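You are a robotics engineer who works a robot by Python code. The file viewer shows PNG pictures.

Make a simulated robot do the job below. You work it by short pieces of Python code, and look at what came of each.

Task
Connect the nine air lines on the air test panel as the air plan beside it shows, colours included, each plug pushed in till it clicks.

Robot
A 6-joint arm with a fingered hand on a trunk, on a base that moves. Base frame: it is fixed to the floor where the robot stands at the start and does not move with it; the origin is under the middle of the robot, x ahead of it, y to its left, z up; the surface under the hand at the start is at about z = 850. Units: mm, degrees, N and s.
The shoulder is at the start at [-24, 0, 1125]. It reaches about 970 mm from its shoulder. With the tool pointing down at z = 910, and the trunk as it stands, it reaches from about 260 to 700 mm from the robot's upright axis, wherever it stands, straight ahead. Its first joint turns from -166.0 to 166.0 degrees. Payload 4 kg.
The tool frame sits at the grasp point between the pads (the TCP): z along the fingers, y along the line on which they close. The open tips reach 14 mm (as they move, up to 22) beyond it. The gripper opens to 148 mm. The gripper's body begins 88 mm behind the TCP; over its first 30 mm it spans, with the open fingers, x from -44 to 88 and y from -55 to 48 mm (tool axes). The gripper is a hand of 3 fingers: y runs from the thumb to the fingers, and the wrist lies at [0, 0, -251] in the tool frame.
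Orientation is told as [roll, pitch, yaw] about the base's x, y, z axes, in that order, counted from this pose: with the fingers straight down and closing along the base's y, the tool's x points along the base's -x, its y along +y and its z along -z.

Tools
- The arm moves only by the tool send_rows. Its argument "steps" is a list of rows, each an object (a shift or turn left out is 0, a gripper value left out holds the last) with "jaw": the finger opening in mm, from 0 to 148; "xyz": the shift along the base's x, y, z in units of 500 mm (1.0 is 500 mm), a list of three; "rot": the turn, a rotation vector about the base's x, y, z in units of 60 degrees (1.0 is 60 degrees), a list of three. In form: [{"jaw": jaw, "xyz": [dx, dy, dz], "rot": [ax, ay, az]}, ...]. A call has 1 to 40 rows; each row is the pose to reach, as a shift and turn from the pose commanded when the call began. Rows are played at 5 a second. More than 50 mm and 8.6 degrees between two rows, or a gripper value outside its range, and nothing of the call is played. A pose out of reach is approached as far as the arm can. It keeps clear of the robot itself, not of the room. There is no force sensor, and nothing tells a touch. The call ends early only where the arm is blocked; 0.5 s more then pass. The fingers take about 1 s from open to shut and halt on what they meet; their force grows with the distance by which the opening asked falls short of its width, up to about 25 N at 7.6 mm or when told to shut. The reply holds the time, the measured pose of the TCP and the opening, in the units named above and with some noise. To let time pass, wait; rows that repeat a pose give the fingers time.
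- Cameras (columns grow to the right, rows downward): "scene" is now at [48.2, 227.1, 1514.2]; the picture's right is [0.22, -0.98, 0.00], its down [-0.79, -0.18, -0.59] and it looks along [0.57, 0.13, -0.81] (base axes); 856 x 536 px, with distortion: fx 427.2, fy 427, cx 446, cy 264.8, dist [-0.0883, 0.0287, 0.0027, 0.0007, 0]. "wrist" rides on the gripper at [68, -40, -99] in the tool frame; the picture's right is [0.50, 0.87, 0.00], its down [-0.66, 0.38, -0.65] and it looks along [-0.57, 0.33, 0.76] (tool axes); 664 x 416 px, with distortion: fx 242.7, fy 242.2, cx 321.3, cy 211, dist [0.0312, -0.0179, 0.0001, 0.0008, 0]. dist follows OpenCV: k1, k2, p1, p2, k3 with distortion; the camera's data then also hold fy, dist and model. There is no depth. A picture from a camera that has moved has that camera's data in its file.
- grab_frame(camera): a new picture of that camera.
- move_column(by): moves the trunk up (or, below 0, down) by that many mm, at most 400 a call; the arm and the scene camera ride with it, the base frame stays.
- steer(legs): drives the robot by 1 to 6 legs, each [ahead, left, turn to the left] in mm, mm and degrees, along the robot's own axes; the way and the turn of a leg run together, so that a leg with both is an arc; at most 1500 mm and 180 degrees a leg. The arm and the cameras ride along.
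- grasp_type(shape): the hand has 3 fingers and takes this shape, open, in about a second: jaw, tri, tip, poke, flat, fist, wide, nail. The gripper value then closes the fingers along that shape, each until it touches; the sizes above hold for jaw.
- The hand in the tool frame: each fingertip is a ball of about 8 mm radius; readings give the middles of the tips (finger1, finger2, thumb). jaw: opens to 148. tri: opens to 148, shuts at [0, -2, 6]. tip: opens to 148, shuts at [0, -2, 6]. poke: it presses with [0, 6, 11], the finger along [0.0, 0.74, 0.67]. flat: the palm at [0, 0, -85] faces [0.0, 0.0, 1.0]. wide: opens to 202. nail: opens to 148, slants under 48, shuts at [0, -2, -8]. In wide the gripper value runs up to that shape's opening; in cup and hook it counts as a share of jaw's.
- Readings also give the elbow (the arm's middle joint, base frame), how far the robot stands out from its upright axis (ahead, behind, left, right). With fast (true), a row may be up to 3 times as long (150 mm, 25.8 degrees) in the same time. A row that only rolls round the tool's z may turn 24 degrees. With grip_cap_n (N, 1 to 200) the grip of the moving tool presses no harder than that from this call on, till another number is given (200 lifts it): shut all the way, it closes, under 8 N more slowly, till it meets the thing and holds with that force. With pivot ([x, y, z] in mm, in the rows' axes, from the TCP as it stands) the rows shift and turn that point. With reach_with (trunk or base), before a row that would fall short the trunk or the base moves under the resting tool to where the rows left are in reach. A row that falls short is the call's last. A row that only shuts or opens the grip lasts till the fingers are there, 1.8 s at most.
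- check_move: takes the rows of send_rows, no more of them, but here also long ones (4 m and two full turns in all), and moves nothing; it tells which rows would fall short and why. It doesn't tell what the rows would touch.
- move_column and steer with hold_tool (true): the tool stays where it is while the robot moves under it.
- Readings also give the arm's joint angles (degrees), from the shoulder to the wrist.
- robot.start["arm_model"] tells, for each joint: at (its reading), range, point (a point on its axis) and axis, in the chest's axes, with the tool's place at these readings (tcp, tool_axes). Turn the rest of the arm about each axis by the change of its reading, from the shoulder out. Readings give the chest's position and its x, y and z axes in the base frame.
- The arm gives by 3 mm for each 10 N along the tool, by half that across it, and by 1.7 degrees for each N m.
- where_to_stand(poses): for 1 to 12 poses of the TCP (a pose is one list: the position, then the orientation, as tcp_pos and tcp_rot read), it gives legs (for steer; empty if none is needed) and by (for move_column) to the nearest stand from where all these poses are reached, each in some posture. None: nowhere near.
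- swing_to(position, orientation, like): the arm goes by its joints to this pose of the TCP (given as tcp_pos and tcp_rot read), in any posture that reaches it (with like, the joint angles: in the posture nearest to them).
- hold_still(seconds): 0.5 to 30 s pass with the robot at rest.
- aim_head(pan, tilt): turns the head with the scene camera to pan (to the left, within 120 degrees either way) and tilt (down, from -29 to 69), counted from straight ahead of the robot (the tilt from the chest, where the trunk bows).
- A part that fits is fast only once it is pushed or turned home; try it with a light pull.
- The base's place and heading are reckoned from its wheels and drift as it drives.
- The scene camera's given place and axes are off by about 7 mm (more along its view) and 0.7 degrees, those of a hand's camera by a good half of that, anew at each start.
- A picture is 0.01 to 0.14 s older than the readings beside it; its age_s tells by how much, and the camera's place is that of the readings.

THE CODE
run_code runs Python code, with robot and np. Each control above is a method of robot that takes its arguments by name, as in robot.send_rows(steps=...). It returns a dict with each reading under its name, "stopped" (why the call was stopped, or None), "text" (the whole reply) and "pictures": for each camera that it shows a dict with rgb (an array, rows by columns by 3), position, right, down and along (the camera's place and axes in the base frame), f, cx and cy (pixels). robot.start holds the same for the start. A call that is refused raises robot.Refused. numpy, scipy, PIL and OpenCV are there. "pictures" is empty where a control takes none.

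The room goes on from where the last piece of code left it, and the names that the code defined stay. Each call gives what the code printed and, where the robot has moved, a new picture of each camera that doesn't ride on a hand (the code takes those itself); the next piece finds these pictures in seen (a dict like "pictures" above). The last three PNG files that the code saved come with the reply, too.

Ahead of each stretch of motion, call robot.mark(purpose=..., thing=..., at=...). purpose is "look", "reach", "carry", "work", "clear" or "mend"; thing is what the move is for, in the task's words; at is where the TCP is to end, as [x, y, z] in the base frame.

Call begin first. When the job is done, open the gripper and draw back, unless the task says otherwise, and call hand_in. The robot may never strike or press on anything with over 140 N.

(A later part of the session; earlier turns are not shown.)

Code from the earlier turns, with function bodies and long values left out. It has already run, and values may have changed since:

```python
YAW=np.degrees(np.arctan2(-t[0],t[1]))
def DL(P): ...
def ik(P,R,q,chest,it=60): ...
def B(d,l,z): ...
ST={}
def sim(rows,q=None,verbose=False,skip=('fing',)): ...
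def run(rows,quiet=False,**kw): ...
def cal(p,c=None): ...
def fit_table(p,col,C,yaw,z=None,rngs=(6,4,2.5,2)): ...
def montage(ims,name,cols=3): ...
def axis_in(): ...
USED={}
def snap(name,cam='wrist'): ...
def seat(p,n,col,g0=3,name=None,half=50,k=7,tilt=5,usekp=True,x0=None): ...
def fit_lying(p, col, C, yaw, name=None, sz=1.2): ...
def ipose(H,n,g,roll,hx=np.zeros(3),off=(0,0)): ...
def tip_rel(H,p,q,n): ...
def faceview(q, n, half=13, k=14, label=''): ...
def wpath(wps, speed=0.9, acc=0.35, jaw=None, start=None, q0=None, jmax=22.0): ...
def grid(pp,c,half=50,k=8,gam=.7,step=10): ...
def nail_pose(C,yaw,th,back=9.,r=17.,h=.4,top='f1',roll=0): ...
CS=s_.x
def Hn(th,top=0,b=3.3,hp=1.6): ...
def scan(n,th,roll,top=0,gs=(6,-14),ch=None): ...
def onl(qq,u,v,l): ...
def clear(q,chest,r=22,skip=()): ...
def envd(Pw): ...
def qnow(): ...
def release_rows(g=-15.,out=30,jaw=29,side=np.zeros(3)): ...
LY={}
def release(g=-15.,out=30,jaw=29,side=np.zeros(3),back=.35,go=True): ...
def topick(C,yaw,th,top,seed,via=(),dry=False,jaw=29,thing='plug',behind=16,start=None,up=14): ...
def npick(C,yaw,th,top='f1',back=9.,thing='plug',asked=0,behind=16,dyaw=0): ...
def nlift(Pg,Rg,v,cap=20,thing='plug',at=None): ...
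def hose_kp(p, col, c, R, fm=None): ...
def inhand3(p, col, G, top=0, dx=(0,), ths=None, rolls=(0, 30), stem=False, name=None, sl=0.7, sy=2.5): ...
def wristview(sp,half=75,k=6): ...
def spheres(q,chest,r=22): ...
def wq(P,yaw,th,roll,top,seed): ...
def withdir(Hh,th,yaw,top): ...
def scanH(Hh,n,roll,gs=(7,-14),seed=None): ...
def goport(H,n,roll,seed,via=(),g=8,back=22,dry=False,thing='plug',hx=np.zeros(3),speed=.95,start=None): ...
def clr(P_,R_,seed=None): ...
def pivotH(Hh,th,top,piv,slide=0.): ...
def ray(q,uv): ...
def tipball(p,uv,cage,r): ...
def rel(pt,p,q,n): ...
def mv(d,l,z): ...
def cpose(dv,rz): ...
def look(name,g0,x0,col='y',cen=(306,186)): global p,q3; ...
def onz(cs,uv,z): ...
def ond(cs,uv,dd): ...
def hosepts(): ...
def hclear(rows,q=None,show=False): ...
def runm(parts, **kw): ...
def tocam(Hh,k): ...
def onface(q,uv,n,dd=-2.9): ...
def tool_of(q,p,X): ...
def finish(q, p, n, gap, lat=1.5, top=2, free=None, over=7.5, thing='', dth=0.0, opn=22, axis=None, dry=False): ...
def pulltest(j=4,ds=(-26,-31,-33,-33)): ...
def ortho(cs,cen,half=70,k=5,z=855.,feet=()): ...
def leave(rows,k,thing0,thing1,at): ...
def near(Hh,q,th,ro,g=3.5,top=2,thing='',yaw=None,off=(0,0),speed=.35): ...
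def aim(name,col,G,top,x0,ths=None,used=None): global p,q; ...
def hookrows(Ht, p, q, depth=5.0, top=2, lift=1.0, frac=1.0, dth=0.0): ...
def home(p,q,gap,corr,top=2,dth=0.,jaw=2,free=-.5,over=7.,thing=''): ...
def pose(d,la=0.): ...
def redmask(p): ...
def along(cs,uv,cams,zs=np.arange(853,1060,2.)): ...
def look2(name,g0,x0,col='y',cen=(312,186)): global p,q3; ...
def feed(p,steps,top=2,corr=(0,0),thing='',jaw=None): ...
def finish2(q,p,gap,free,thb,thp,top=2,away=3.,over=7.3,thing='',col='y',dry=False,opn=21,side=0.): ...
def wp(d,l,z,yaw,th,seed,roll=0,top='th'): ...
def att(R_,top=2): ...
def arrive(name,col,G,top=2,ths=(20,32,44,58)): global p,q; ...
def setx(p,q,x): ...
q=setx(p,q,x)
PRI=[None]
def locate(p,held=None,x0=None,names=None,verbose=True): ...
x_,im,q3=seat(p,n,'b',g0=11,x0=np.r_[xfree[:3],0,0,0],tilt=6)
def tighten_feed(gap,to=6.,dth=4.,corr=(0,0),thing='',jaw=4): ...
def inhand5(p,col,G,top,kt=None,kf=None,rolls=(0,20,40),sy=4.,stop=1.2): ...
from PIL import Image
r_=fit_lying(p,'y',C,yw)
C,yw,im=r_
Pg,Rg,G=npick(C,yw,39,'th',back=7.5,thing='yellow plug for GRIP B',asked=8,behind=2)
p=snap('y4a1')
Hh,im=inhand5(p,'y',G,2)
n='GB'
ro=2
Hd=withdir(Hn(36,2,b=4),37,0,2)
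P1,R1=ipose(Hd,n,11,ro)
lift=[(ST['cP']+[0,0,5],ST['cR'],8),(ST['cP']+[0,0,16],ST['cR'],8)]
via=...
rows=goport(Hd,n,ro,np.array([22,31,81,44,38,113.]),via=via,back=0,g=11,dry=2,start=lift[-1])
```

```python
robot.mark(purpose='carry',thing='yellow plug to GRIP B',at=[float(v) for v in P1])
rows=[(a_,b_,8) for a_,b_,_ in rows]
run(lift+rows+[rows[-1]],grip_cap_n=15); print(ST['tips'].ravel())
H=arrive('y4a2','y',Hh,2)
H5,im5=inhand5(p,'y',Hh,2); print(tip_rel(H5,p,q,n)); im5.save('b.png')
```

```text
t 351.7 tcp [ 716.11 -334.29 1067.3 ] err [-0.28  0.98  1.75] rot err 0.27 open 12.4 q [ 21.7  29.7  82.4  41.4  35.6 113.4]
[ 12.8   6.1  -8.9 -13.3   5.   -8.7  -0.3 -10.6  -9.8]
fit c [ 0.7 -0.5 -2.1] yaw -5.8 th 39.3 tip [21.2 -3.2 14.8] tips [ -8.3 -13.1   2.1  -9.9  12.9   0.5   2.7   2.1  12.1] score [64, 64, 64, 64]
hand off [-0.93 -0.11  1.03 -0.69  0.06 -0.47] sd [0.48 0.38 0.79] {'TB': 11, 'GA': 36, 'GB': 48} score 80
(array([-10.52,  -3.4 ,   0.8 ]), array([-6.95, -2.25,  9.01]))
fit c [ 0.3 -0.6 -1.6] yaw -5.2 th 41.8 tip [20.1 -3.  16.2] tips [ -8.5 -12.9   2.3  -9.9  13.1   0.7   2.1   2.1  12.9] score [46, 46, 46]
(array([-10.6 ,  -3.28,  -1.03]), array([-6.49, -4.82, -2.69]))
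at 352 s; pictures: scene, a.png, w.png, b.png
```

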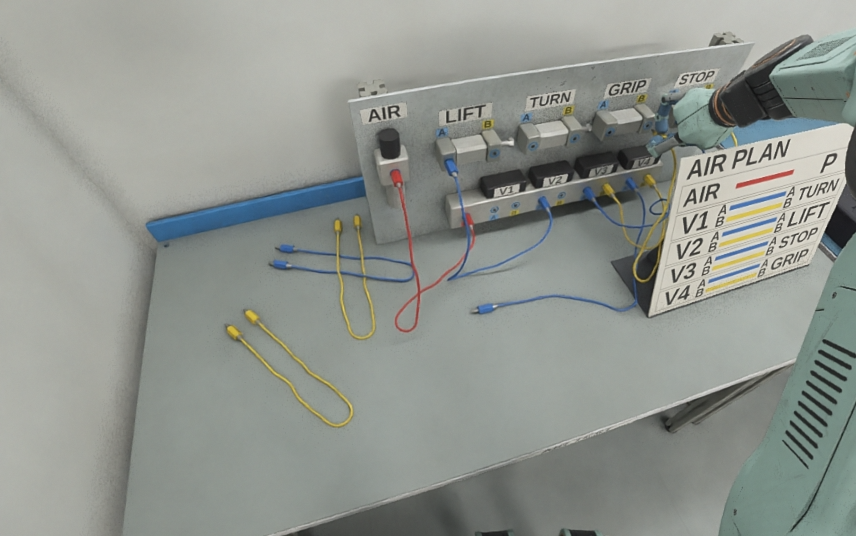

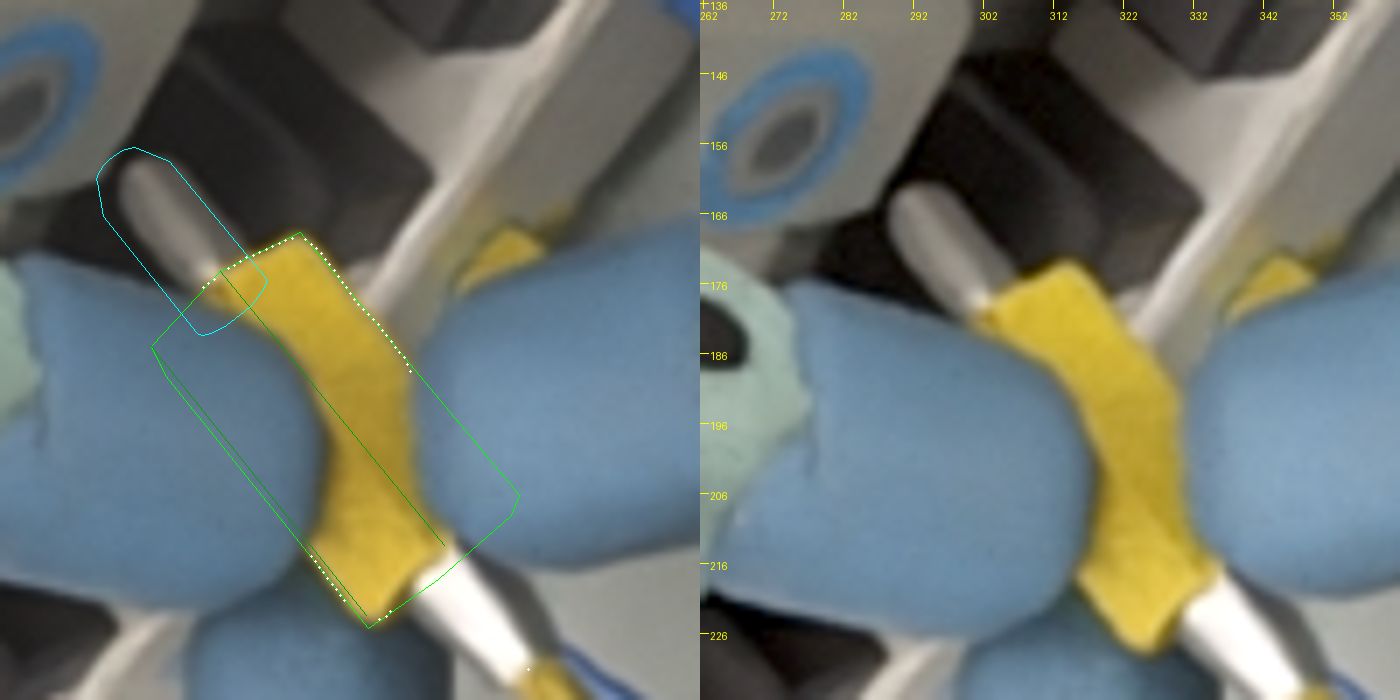

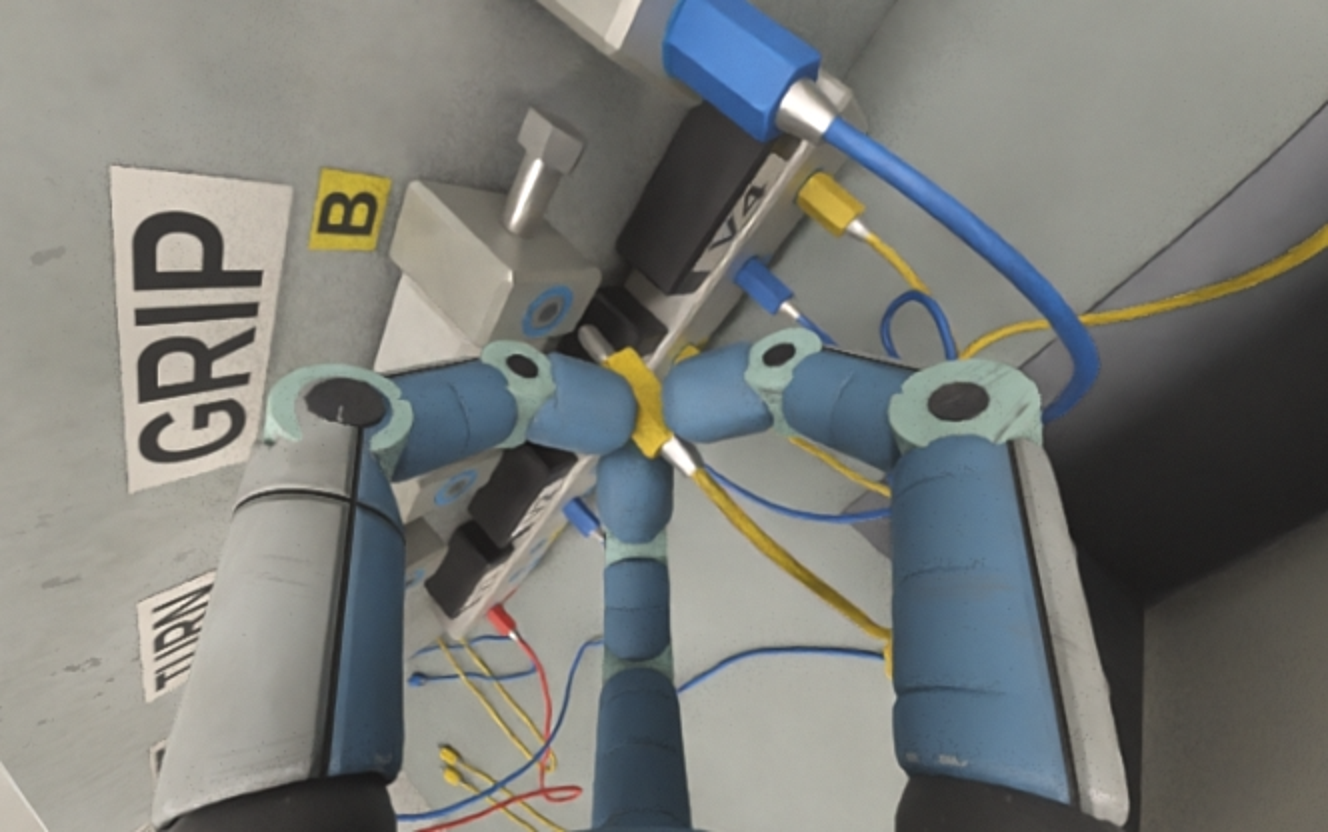

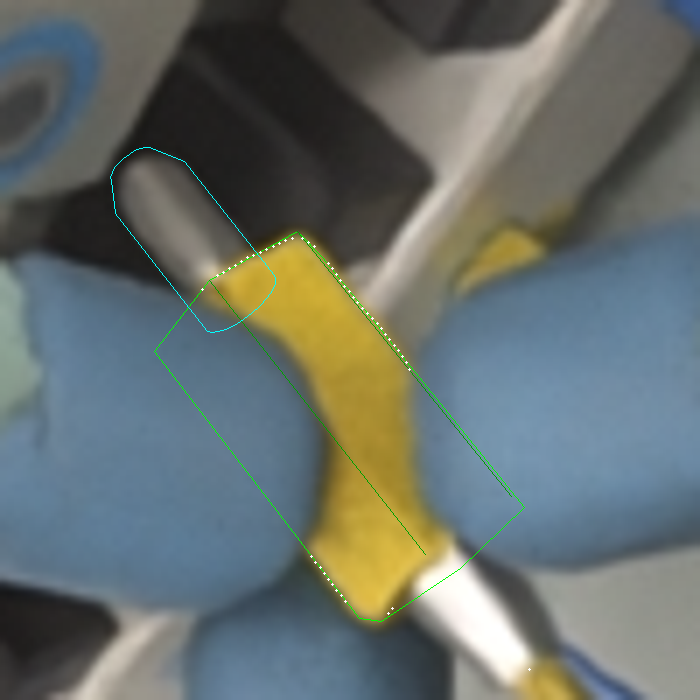

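```python
A,Bq=hookrows(H5,p,q,depth=3.5,top=2)
print([DL(r[0]) for r in A+Bq]); print(clr(*Bq[-1][:2]))
robot.mark(purpose='work',thing='yellow plug into GRIP B',at=[float(v) for v in Bq[-1][0]])
run(A+Bq)
x=look2('y4a3',11,q['x'],col='y'); print(x)
```

```text
ball [-13.5  -3.   -0.8] pinch off [-32.7   3.7   2.8]
[array([ 716.39, -333.5 , 1066.02]), array([ 724.86, -332.41, 1066.33]), array([ 728.06, -332.44, 1066.33]), array([ 730.16, -332.46, 1066.33]), array([ 730.85, -333.96, 1065.22]), array([ 731.55, -335.45, 1064.12]), array([ 731.13, -336.19, 1063.56]), array([ 731.13, -336.19, 1063.56])]
[(-1, 'cyl', 'fing1t'), (25, 'plugs', 'fing3a'), (28, 'sign', 'hand-130'), (38, 'panel', 'fing4t')]
t 353.3 tcp [ 729.48 -332.89 1067.7 ] err [-1.65  3.29  4.14] rot err 0.35 open 13.1 q [ 20.8  31.5  79.3  39.8  36.  115.8]
GB gap 10.6 yaw -0.6 pitch -0.5 roll 7 score 49 rings {'TB': 21, 'GA': 27, 'GB': 26} hand off [-0.81  1.49  1.36]
[array([-32.9, -11.9,   1.7]), array([-33.2,  12.8,   1. ]), array([-19.6,   1.2,  13.6])]
[10.64 -0.57 -0.52  6.51  0.03  0.03]
at 353 s; pictures: scene, a.png
```

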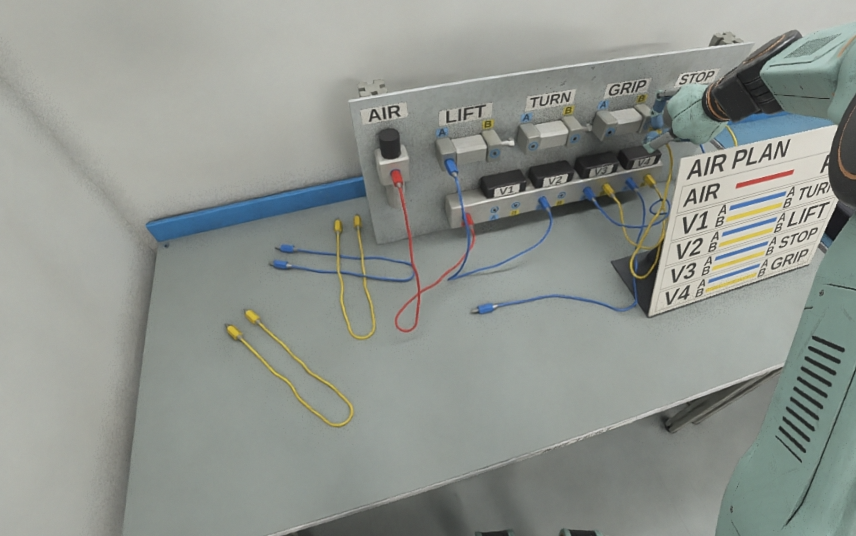

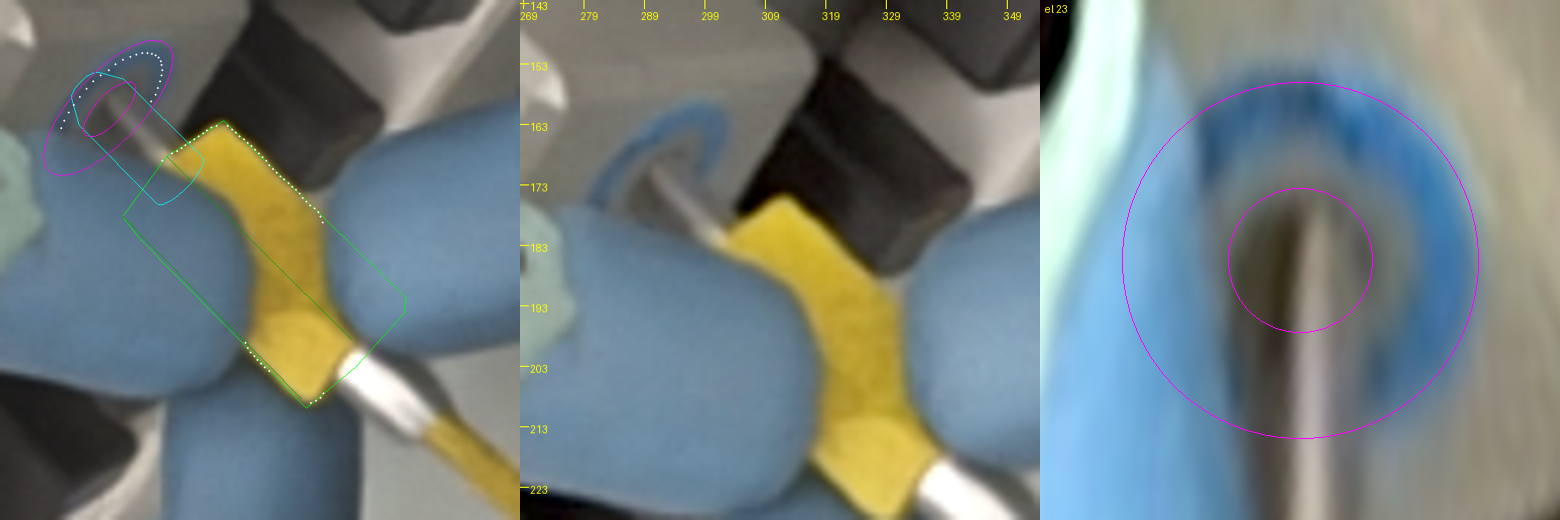

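```python
robot.mark(purpose='work',thing='yellow plug into GRIP B',at=[float(v) for v in ST['cP']+mv(6,0,0)])
tighten_feed(10.6,to=6,dth=4.5,corr=(.3,0),thing='yellow plug into GRIP B')
x=look2('y4a4',6,q['x'],col='y'); print(x)
a,b=finish2(q3,p,x[0],q['x'],39,42,top=2,thing='yellow plug into GRIP B',dry=True)
for r_ in a+b: print(DL(r_[0]),r_[2],clr(*r_[:2])[:3])
```

```text
[(-4, 'cyl', 'fing1t'), (22, 'plugs', 'fing3a'), (24, 'sign', 'hand-140'), (35, 'panel', 'fing2t')]
t 355.1 tcp [ 735.59 -335.15 1065.7 ] err [-1.86  0.77  1.22] rot err 0.33 open 11.8 q [ 21.4  31.2  82.2  49.7  33.  106.3]
[ 14.    6.5  -8.4 -11.5   7.5  -9.8   0.   -8.1 -11.9]
GB gap 6.7 yaw 1.4 pitch 1.4 roll 8 score 42 rings {'TB': 30, 'GA': 28, 'GB': 23} hand off [-3.09 -0.34  0.7 ]
[array([-28. , -14.4,   0.9]), array([-29.4,  11.2,   0.3]), array([-19.2,  -0.1,  12.7])]
[6.72 1.35 1.35 7.83 0.06 0.05]
from [-25.1  -0.1   1.2] 41.5 clear [(2, 'cyl', 'fing1t'), (22, 'sign', 'hand-130')] [(5, 'cyl', 'fing2t'), (19, 'sign', 'hand-130')] [(0, 'cyl', 'fing1t'), (20, 'sign', 'hand-140'), (24, 'plugs', 'fing3a')]
[ 735.29 -335.69 1065.18] 12 [(-2, 'cyl', 'fing1t'), (22, 'sign', 'hand-140'), (23, 'plugs', 'fing3a')]
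[ 734.09 -335.63 1066.58] 21 [(0, 'cyl', 'fing1t'), (22, 'sign', 'hand-140'), (24, 'plugs', 'fing3a')]
[ 730.6  -335.6  1066.36] 21 [(2, 'cyl', 'fing1t'), (22, 'sign', 'hand-130'), (26, 'plugs', 'fing2a')]
[ 725.9  -335.66 1063.32] 21 [(5, 'cyl', 'fing2t'), (19, 'sign', 'hand-130'), (28, 'plugs', 'fing2a')]
[ 725.9  -335.66 1063.32] 8 [(5, 'cyl', 'fing2t'), (19, 'sign', 'hand-130'), (28, 'plugs', 'fing2a')]
[ 727.44 -335.55 1066.7 ] 8 [(5, 'cyl', 'fing1t'), (20, 'sign', 'hand-130'), (27, 'plugs', 'fing2a')]
[ 730.89 -335.59 1066.63] 8 [(2, 'cyl', 'fing1t'), (20, 'sign', 'hand-140'), (26, 'plugs', 'fing2a')]
[ 734.3  -335.63 1066.59] 8 [(0, 'cyl', 'fing1t'), (21, 'sign', 'hand-140'), (24, 'plugs', 'fing3a')]
[ 737.68 -335.67 1066.59] 8 [(-3, 'cyl', 'fing1t'), (22, 'plugs', 'fing3a'), (24, 'sign', 'hand-140')]
[ 741.06 -335.7  1066.59] 8 [(-4, 'cyl', 'fing1t'), (20, 'plugs', 'fing3a'), (27, 'sign', 'hand-140')]
[ 741.06 -335.7  1066.59] 8 [(-4, 'cyl', 'fing1t'), (20, 'plugs', 'fing3a'), (27, 'sign', 'hand-140')]
at 355 s; pictures: scene, a.png
```

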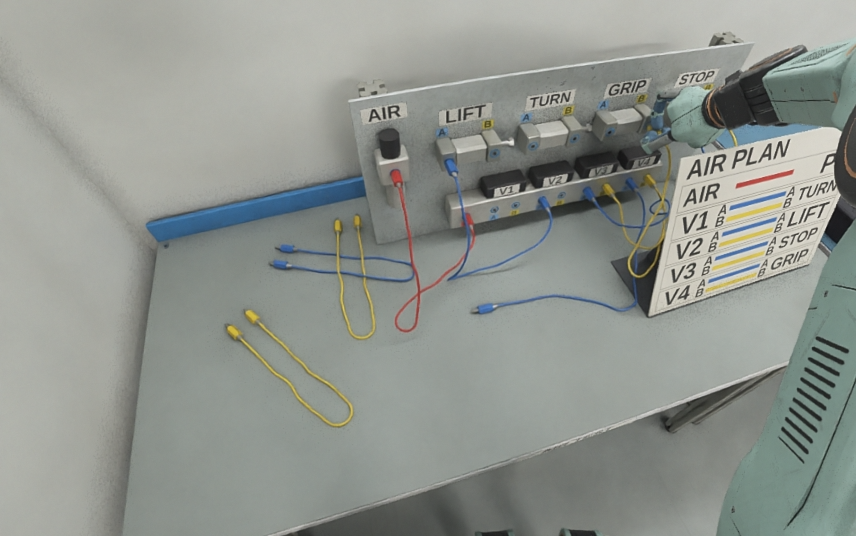

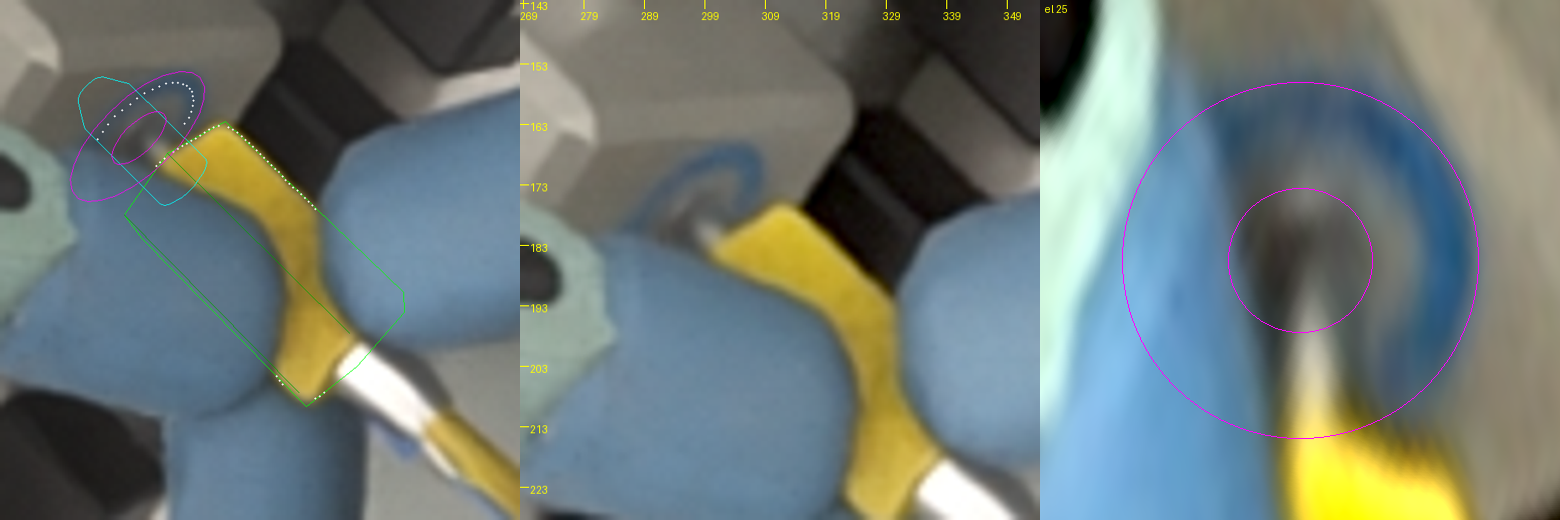

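```python
finish2(q3,p,x[0],[-1.8,-.3,1.],41,44,top=2,thing='yellow plug into GRIP B')
x=look2('y4a5',0.5,q['x'],col='y'); print(x)
```

```text
from [-26.   -0.3   1.2] 41.5 clear [(2, 'cyl', 'fing1t'), (20, 'sign', 'hand-140')] [(6, 'cyl', 'fing1t'), (16, 'sign', 'hand-140')] [(1, 'cyl', 'fing1t'), (17, 'sign', 'hand-140'), (24, 'plugs', 'fing3a')]
t 358.6 tcp [ 731.02 -335.76 1071.3 ] err [-10.99  -0.23   4.75] rot err 0.31 open 9.5 q [ 22.   30.4  84.1  55.4  32.3 100.5]
[ 10.9   7.   -7.4 -12.    9.   -8.2   1.3 -12.1  -8.1]
no rings
GB gap 2.9 yaw -4.1 pitch 11.7 roll 11 score 57 rings {} hand off [-11.39  -0.8    1.9 ]
[array([-31.3, -11.5,   2.5]), array([-33.3,  11.4,   0.9]), array([-18.1,  -1.6,  15.9])]
[ 2.85 -4.1  11.71 10.82 -1.5  -0.19]
at 359 s; pictures: scene, a.png
```

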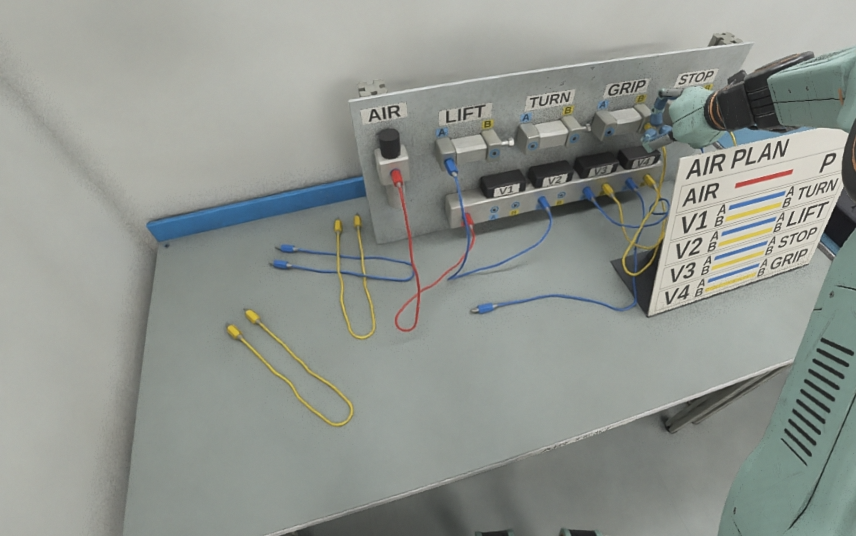

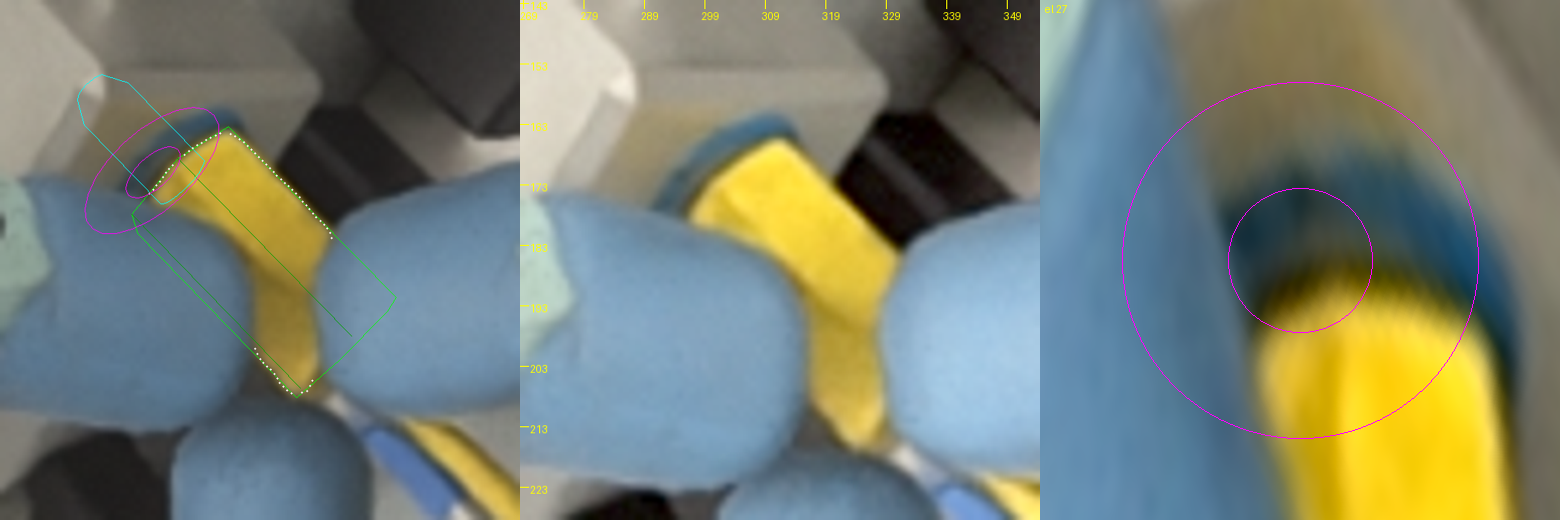

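```python
Image.fromarray(p['rgb']).resize((1328,832),Image.LANCZOS).save('b.png')
```

```text
at 359 s; pictures: b.png
```

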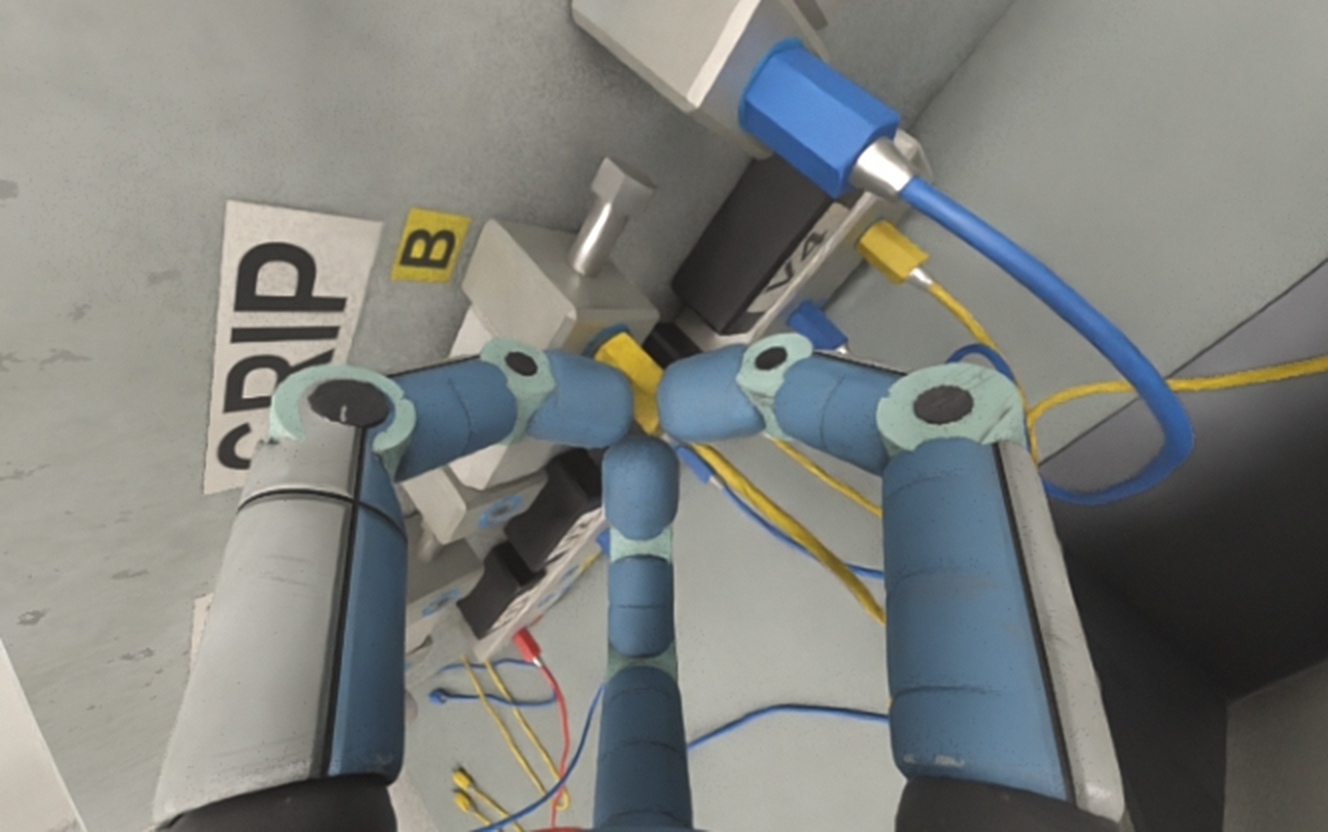

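```python
for x0 in ([-9,-.5,2],[-8,-.5,3],[-10,0,3.5]):
    x_,im,q3=seat(p,n,'y',g0=2,x0=np.array(x0+[0,0,0.]),tilt=6); print([rel(t,p,q3,n).round(1) for t in p['tips']],q3['x'])
montage([im.resize((700,700)),faceview(q3,n,k=26)],'a.png',2)
```

```text
GB gap 0.6 yaw -4.5 pitch 9.8 roll 8 score 57 rings {'TB': 29, 'GA': 31, 'GB': 15} hand off [-9.4   0.94  3.49]
[array([-29.4,  -9.7,   4.1]), array([-31.3,  13.1,   2.5]), array([-16.1,   0.2,  17.5])] [-9.4   0.94  3.49  0.07  0.04 -0.08]
GB gap 0.6 yaw -4.5 pitch 9.8 roll 8 score 57 rings {'TB': 30, 'GA': 31, 'GB': 15} hand off [-9.37  0.97  3.46]
[array([-29.3,  -9.7,   4. ]), array([-31.3,  13.2,   2.5]), array([-16.1,   0.2,  17.5])] [-9.37  0.97  3.46  0.09  0.05 -0.05]
GB gap 0.7 yaw -4.5 pitch 9.7 roll 8 score 57 rings {'TB': 29, 'GA': 31, 'GB': 15} hand off [-9.44  0.89  3.55]
[array([-29.4,  -9.8,   4.1]), array([-31.4,  13.1,   2.5]), array([-16.1,   0.1,  17.6])] [-9.44  0.89  3.55  0.07  0.04 -0.08]
at 359 s; pictures: a.png
```

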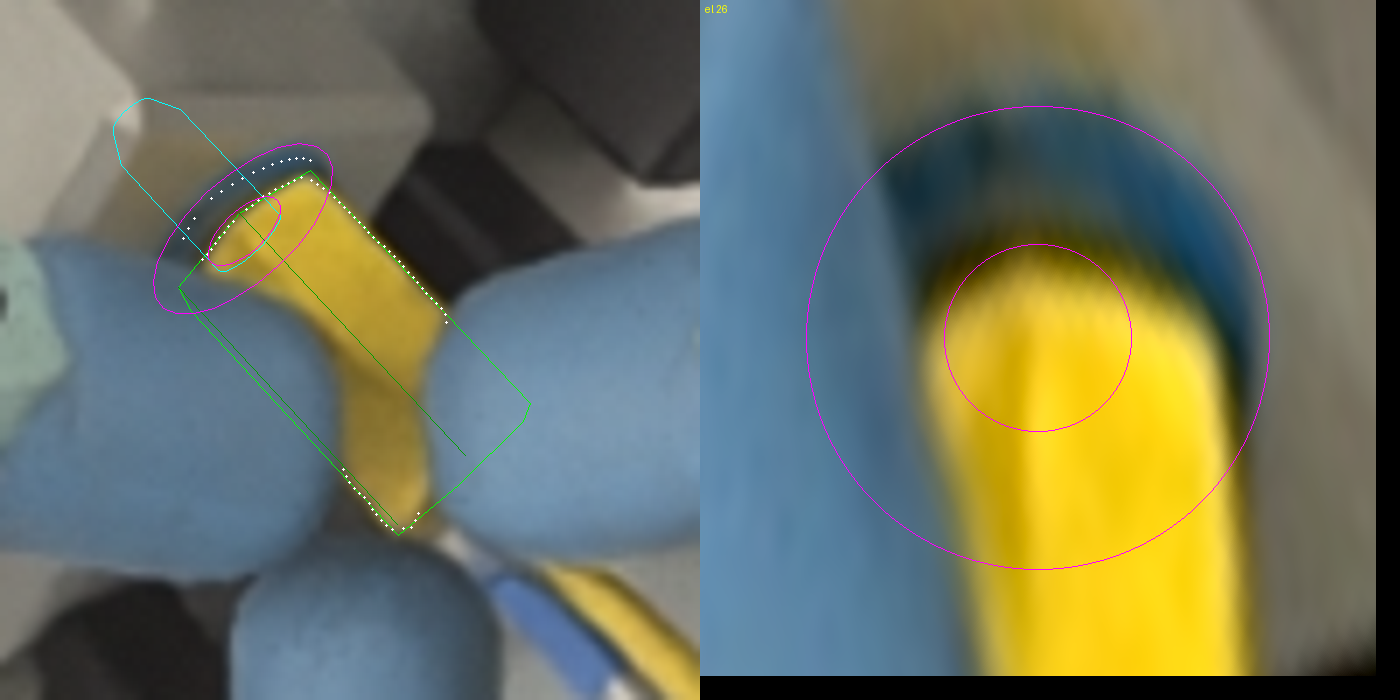

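```python
Fn=ST['fin']; old=Fn['pose']
def pz(d,dz,dl=0.):
    P_,R_=old(d); return P_+mv(0,dl,dz),R_
rows=[pz(-27,0)+(8,),pz(-32,-1)+(13,),pz(-33.5,-2.5,-.5)+(13,),pz(-33.5,-2.5,-.5)+(8,),pz(-33,-1.5,-.7)+(8,)]
robot.mark(purpose='work',thing='yellow plug into GRIP B',at=[float(v) for v in pz(-22,-3.5)[0]])
run(rows,grip_cap_n=200); print(ST['tips'].ravel())
x=look2('y4a6',1.5,q['x'],col='y'); print(x)
```

```text
t 360.9 tcp [ 730.38 -335.46 1067.4 ] err [-0.13  0.64  2.35] rot err 0.32 open 8.2 q [22.3 30.2 85.3 57.7 31.9 97.9]
[  9.9   6.2  -7.6 -11.7   5.5  -8.    1.3 -12.1  -8.1]
GB gap 0.6 yaw 1.8 pitch 0.7 roll -4 score 52 rings {'TB': 29, 'GA': 39} hand off [-1.74 -2.6   2.38]
[array([-32.8, -12.8,   2.2]), array([-32.4,   8.8,   2.1]), array([-19.9,  -3.9,  14.9])]
[ 0.63  1.81  0.69 -3.98 -1.5  -0.08]
at 361 s; pictures: scene, a.png
```

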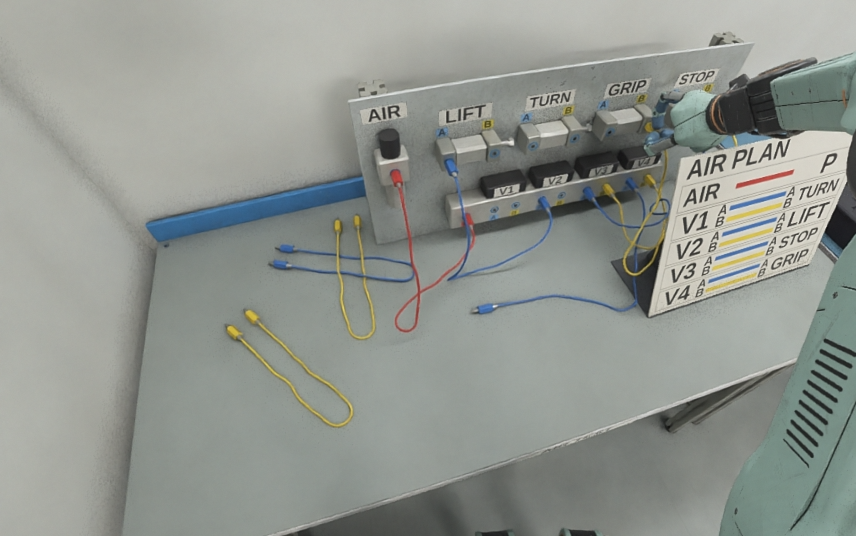

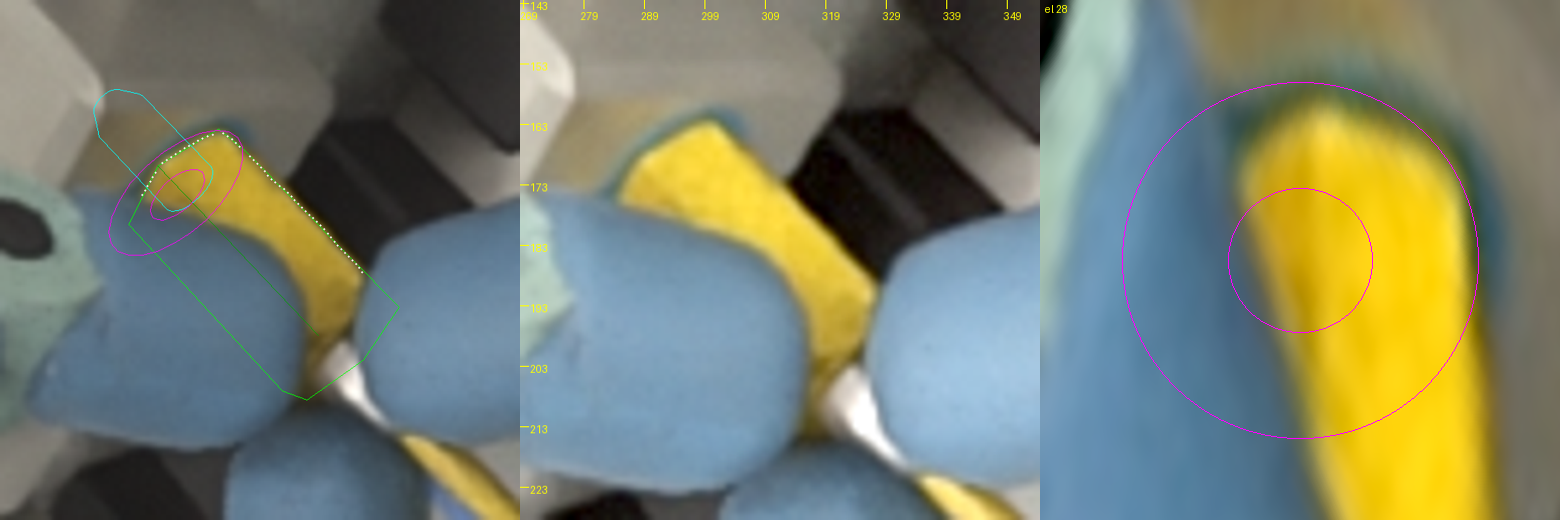

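```python
rows=[pz(-29.5,-1.8,0)+(7,),pz(-26.5,-2.3,.2)+(7,),pz(-24,-2.8,.2)+(7,),pz(-24,-2.8,.2)+(7,)]
run(rows); print(ST['tips'].ravel()); x=look2('y4a7',.5,[-6,0,3],col='y')
Image.open('a.png').save('b.png')
ST['fin']['pose']=lambda d:pz(d,-1.5,.2)
pulltest(4,(-28,-31,-34,-34)); x=look2('y4a8',.5,[-1,0,2],col='y')
```

```text
t 362.2 tcp [ 732.18 -334.33 1069.4 ] err [-7.33  0.97  5.65] rot err 0.23 open 9.4 q [22.  30.7 84.3 56.5 32.  99.4]
[ 11.    7.8  -7.8 -10.5   8.6  -8.4   1.3 -12.1  -8.1]
GB gap -1.4 yaw -2.4 pitch 9.7 roll 16 score 57 rings {'TB': 15, 'GA': 33} hand off [-6.86 -1.53  3.43]
[array([-30.1, -12.1,   0.9]), array([-31.2,   9.3,   0.1]), array([-16. ,  -2.1,  14.6])]
t 363.5 tcp [ 728.71 -333.71 1066.7 ] err [-0.8   1.49  1.65] rot err 0.43 open 7.8 q [22.3 30.  85.7 58.  31.8 97.5]
[ 10.6   5.2  -9.2  -9.9   4.8  -9.1   0.1  -9.4 -10.4]
GB gap 0.0 yaw -0.5 pitch 1.3 roll -2 score 58 rings {'TB': 21, 'GA': 44} hand off [-1.06 -0.27  3.14]
[array([-33.5, -10.1,   5.1]), array([-33. ,  10.4,   4.1]), array([-23.7,   0.9,  15.4])]
at 363 s; pictures: scene, b.png, a.png
```

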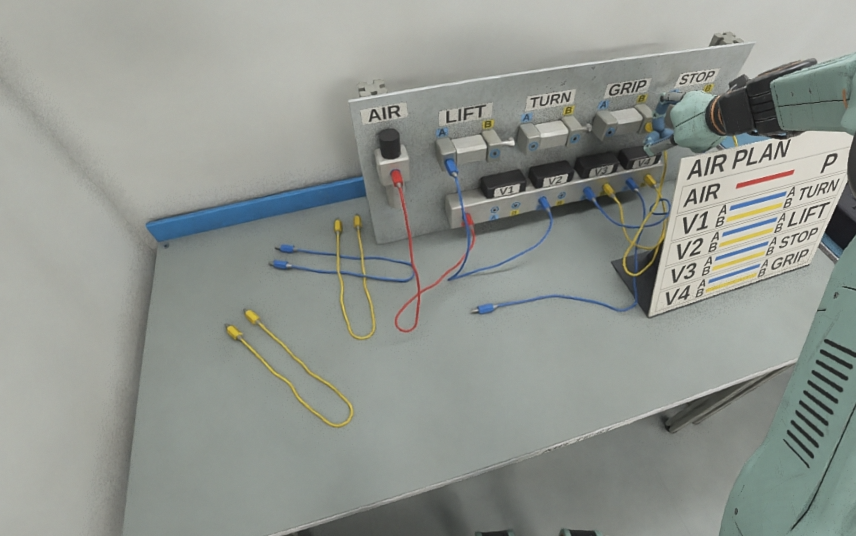

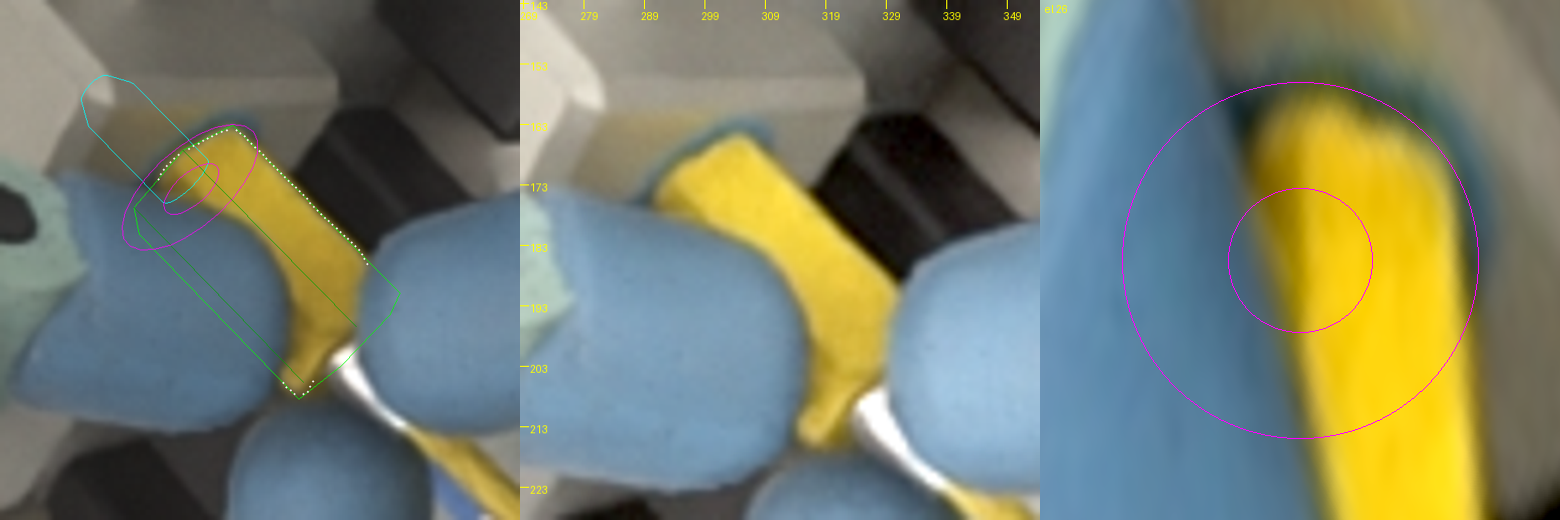

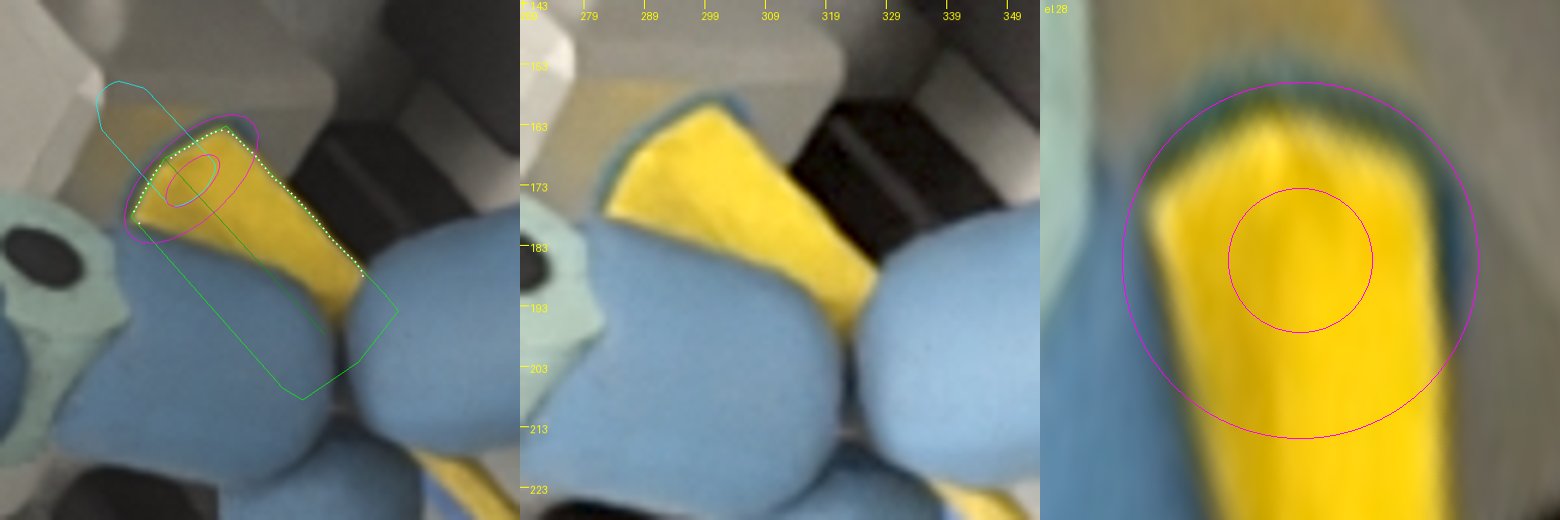

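```python
USED['GB']=1
s=seen['scene']; cs=cal(s,CS)
f=fit_table(cs,'b',*LY['B3a']); print(DL(f[0]),f[1]-YAW,f[3]); C,yw=f[0]+B(3,-3,0),f[1]
P0,R_=ST['cP'],ST['cR']; u=ST['u']
rel_rows=[(P0+u*1.5-axis_in()*.5,R_,17),(P0+u*14-axis_in()*4,R_,22)]
Pg,Rg=nail_pose(C,yw,39,back=7.5,top='th'); Pa=Pg+[0,0,17]; qa=ik(Pa,Rg,np.array([1,41,104,50,52,34.]),ST['ch'])[0]
via=[(B(718,-318,1108),[44,33,110]),(B(703,-240,1115),[38,31,114]),(B(635,-115,1055),[42,28,92]),(B(585,-20,965),[48,40,55]),(Pa+[0,0,22],None),(Pa,qa)]
rows=wpath(via,speed=.95,jaw=27,start=rel_rows[-1]); rows[-1]=(Pa,Rg,27)
rows=rel_rows+rows
sim(rows,verbose=True); hclear(rows)
```

```text
[589.94  26.11 859.92] 88.04824787874645 0.13541807271163406
0 [ 729.01 -335.14 1066.54] [22.46 30.17 85.36 57.46 32.22 98.11] 0.0 1 (12, 'sign', 'hand-140')
1 [ 725.52 -334.66 1079.04] [22.72 28.89 85.4  55.93 33.1  99.79] 0.0 2 (15, 'sign', 'hand-130')
2 [ 722.68 -330.76 1094.95] [ 21.96  26.95  85.15  49.84  33.07 105.16] 0.0 6 (22, 'sign', 'hand-110')
3 [ 714.93 -304.36 1110.87] [ 19.49  22.96  87.68  41.79  32.72 111.52] 0.0 8 (32, 'sign', 'hand-101')
4 [ 707.42 -259.62 1114.56] [ 15.94  18.85  92.79  38.47  31.51 113.69] 0.0 5 (33, 'sign', 'hand-101')
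5 [ 694.29 -216.46 1111.58] [ 12.96  15.11  98.6   38.25  30.35 112.76] 0.0 6 (34, 'sign', 'hand-92')
6 [ 674.07 -178.91 1095.89] [ 10.64  12.36 104.76  39.29  29.22 107.12] 0.0 6 (40, 'sign', 'hand-101')
7 [ 652.75 -144.79 1075.17] [  8.52  10.62 110.29  40.67  28.35  99.55] 0.0 8 (56, 'sign', 'hand-110')
8 [ 634.59 -114.23 1054.48] [  6.5    9.91 114.49  42.05  28.    91.78] 0.0 8 (79, 'sign', 'hand-110')
9 [ 619.52  -89.51 1035.99] [  5.21  10.2  117.02  43.52  29.13  83.86] 0.0 8 (98, 'sign', 'hand-110')
10 [ 606.07  -69.5  1018.34] [  4.63  11.33 118.41  45.05  31.45  75.72] 0.0 8 (110, 'cyl', 'cam')
11 [ 594.95  -51.48 1000.4 ] [  4.29  13.31 118.91  46.45  34.36  67.73] 0.0 8 (106, 'cyl', 'cam')
12 [587.28 -34.08 981.39] [  3.87  16.22 118.46  47.54  37.51  60.23] 0.0 8 (102, 'cyl', 'cam')
13 [585.13 -15.88 960.22] [  2.96  20.26 116.72  48.07  40.67  53.72] 0.0 7 (97, 'cyl', 'cam')
14 [588.11   5.55 935.95] [  1.45  25.53 113.52  48.27  44.11  48.47] 0.0 5 (82, 'plugs', 'cam')
15 [592.31  24.41 908.47] [  0.3   31.77 109.17  48.42  48.18  43.29] 0.0 6 (71, 'plugs', 'cam')
16 [593.09  27.44 885.4 ] [  0.89  37.01 105.46  48.59  51.91  38.18] 0.0 5 (65, 'plugs', 'cam')
17 [593.09  27.44 874.42] [  1.37  39.58 103.56  48.68  53.85  35.44] 0.0 3 (57, 'plugs', 'cam')
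rows 18 end q [  1.37  39.58 103.56  48.68  53.85  35.44] max dq 8 max err 0.0 clear (12, 'sign', 'hand-140', 0)
hoses {'LA': (18, 'fing0t', 17), 'AIR': (41, 'fing2t', 16), '2A': (38, 'fing4a', 17)}
at 363 s; pictures: none, as the robot has not moved
```

```python
leave(rows,3,'yellow plug in GRIP B','blue plug for GRIP A',Pg)
p=snap('b3a0'); r_=fit_lying(p,'b',C,yw); C,yw,im=r_
montage([im,Image.fromarray(p['rgb']).resize((940,589))],'a.png',2)
```

```text
t 368.0 tcp [592.12  28.6  876.3 ] err [-0.97  1.16  1.88] rot err 0.32 open 26.7 q [  1.2  39.  104.1  48.9  53.6  35.4]
plug [592.6   22.58 859.76] yaw 88.1 edges 22 31 True rms 0.14
at 368 s; pictures: scene, a.png
```

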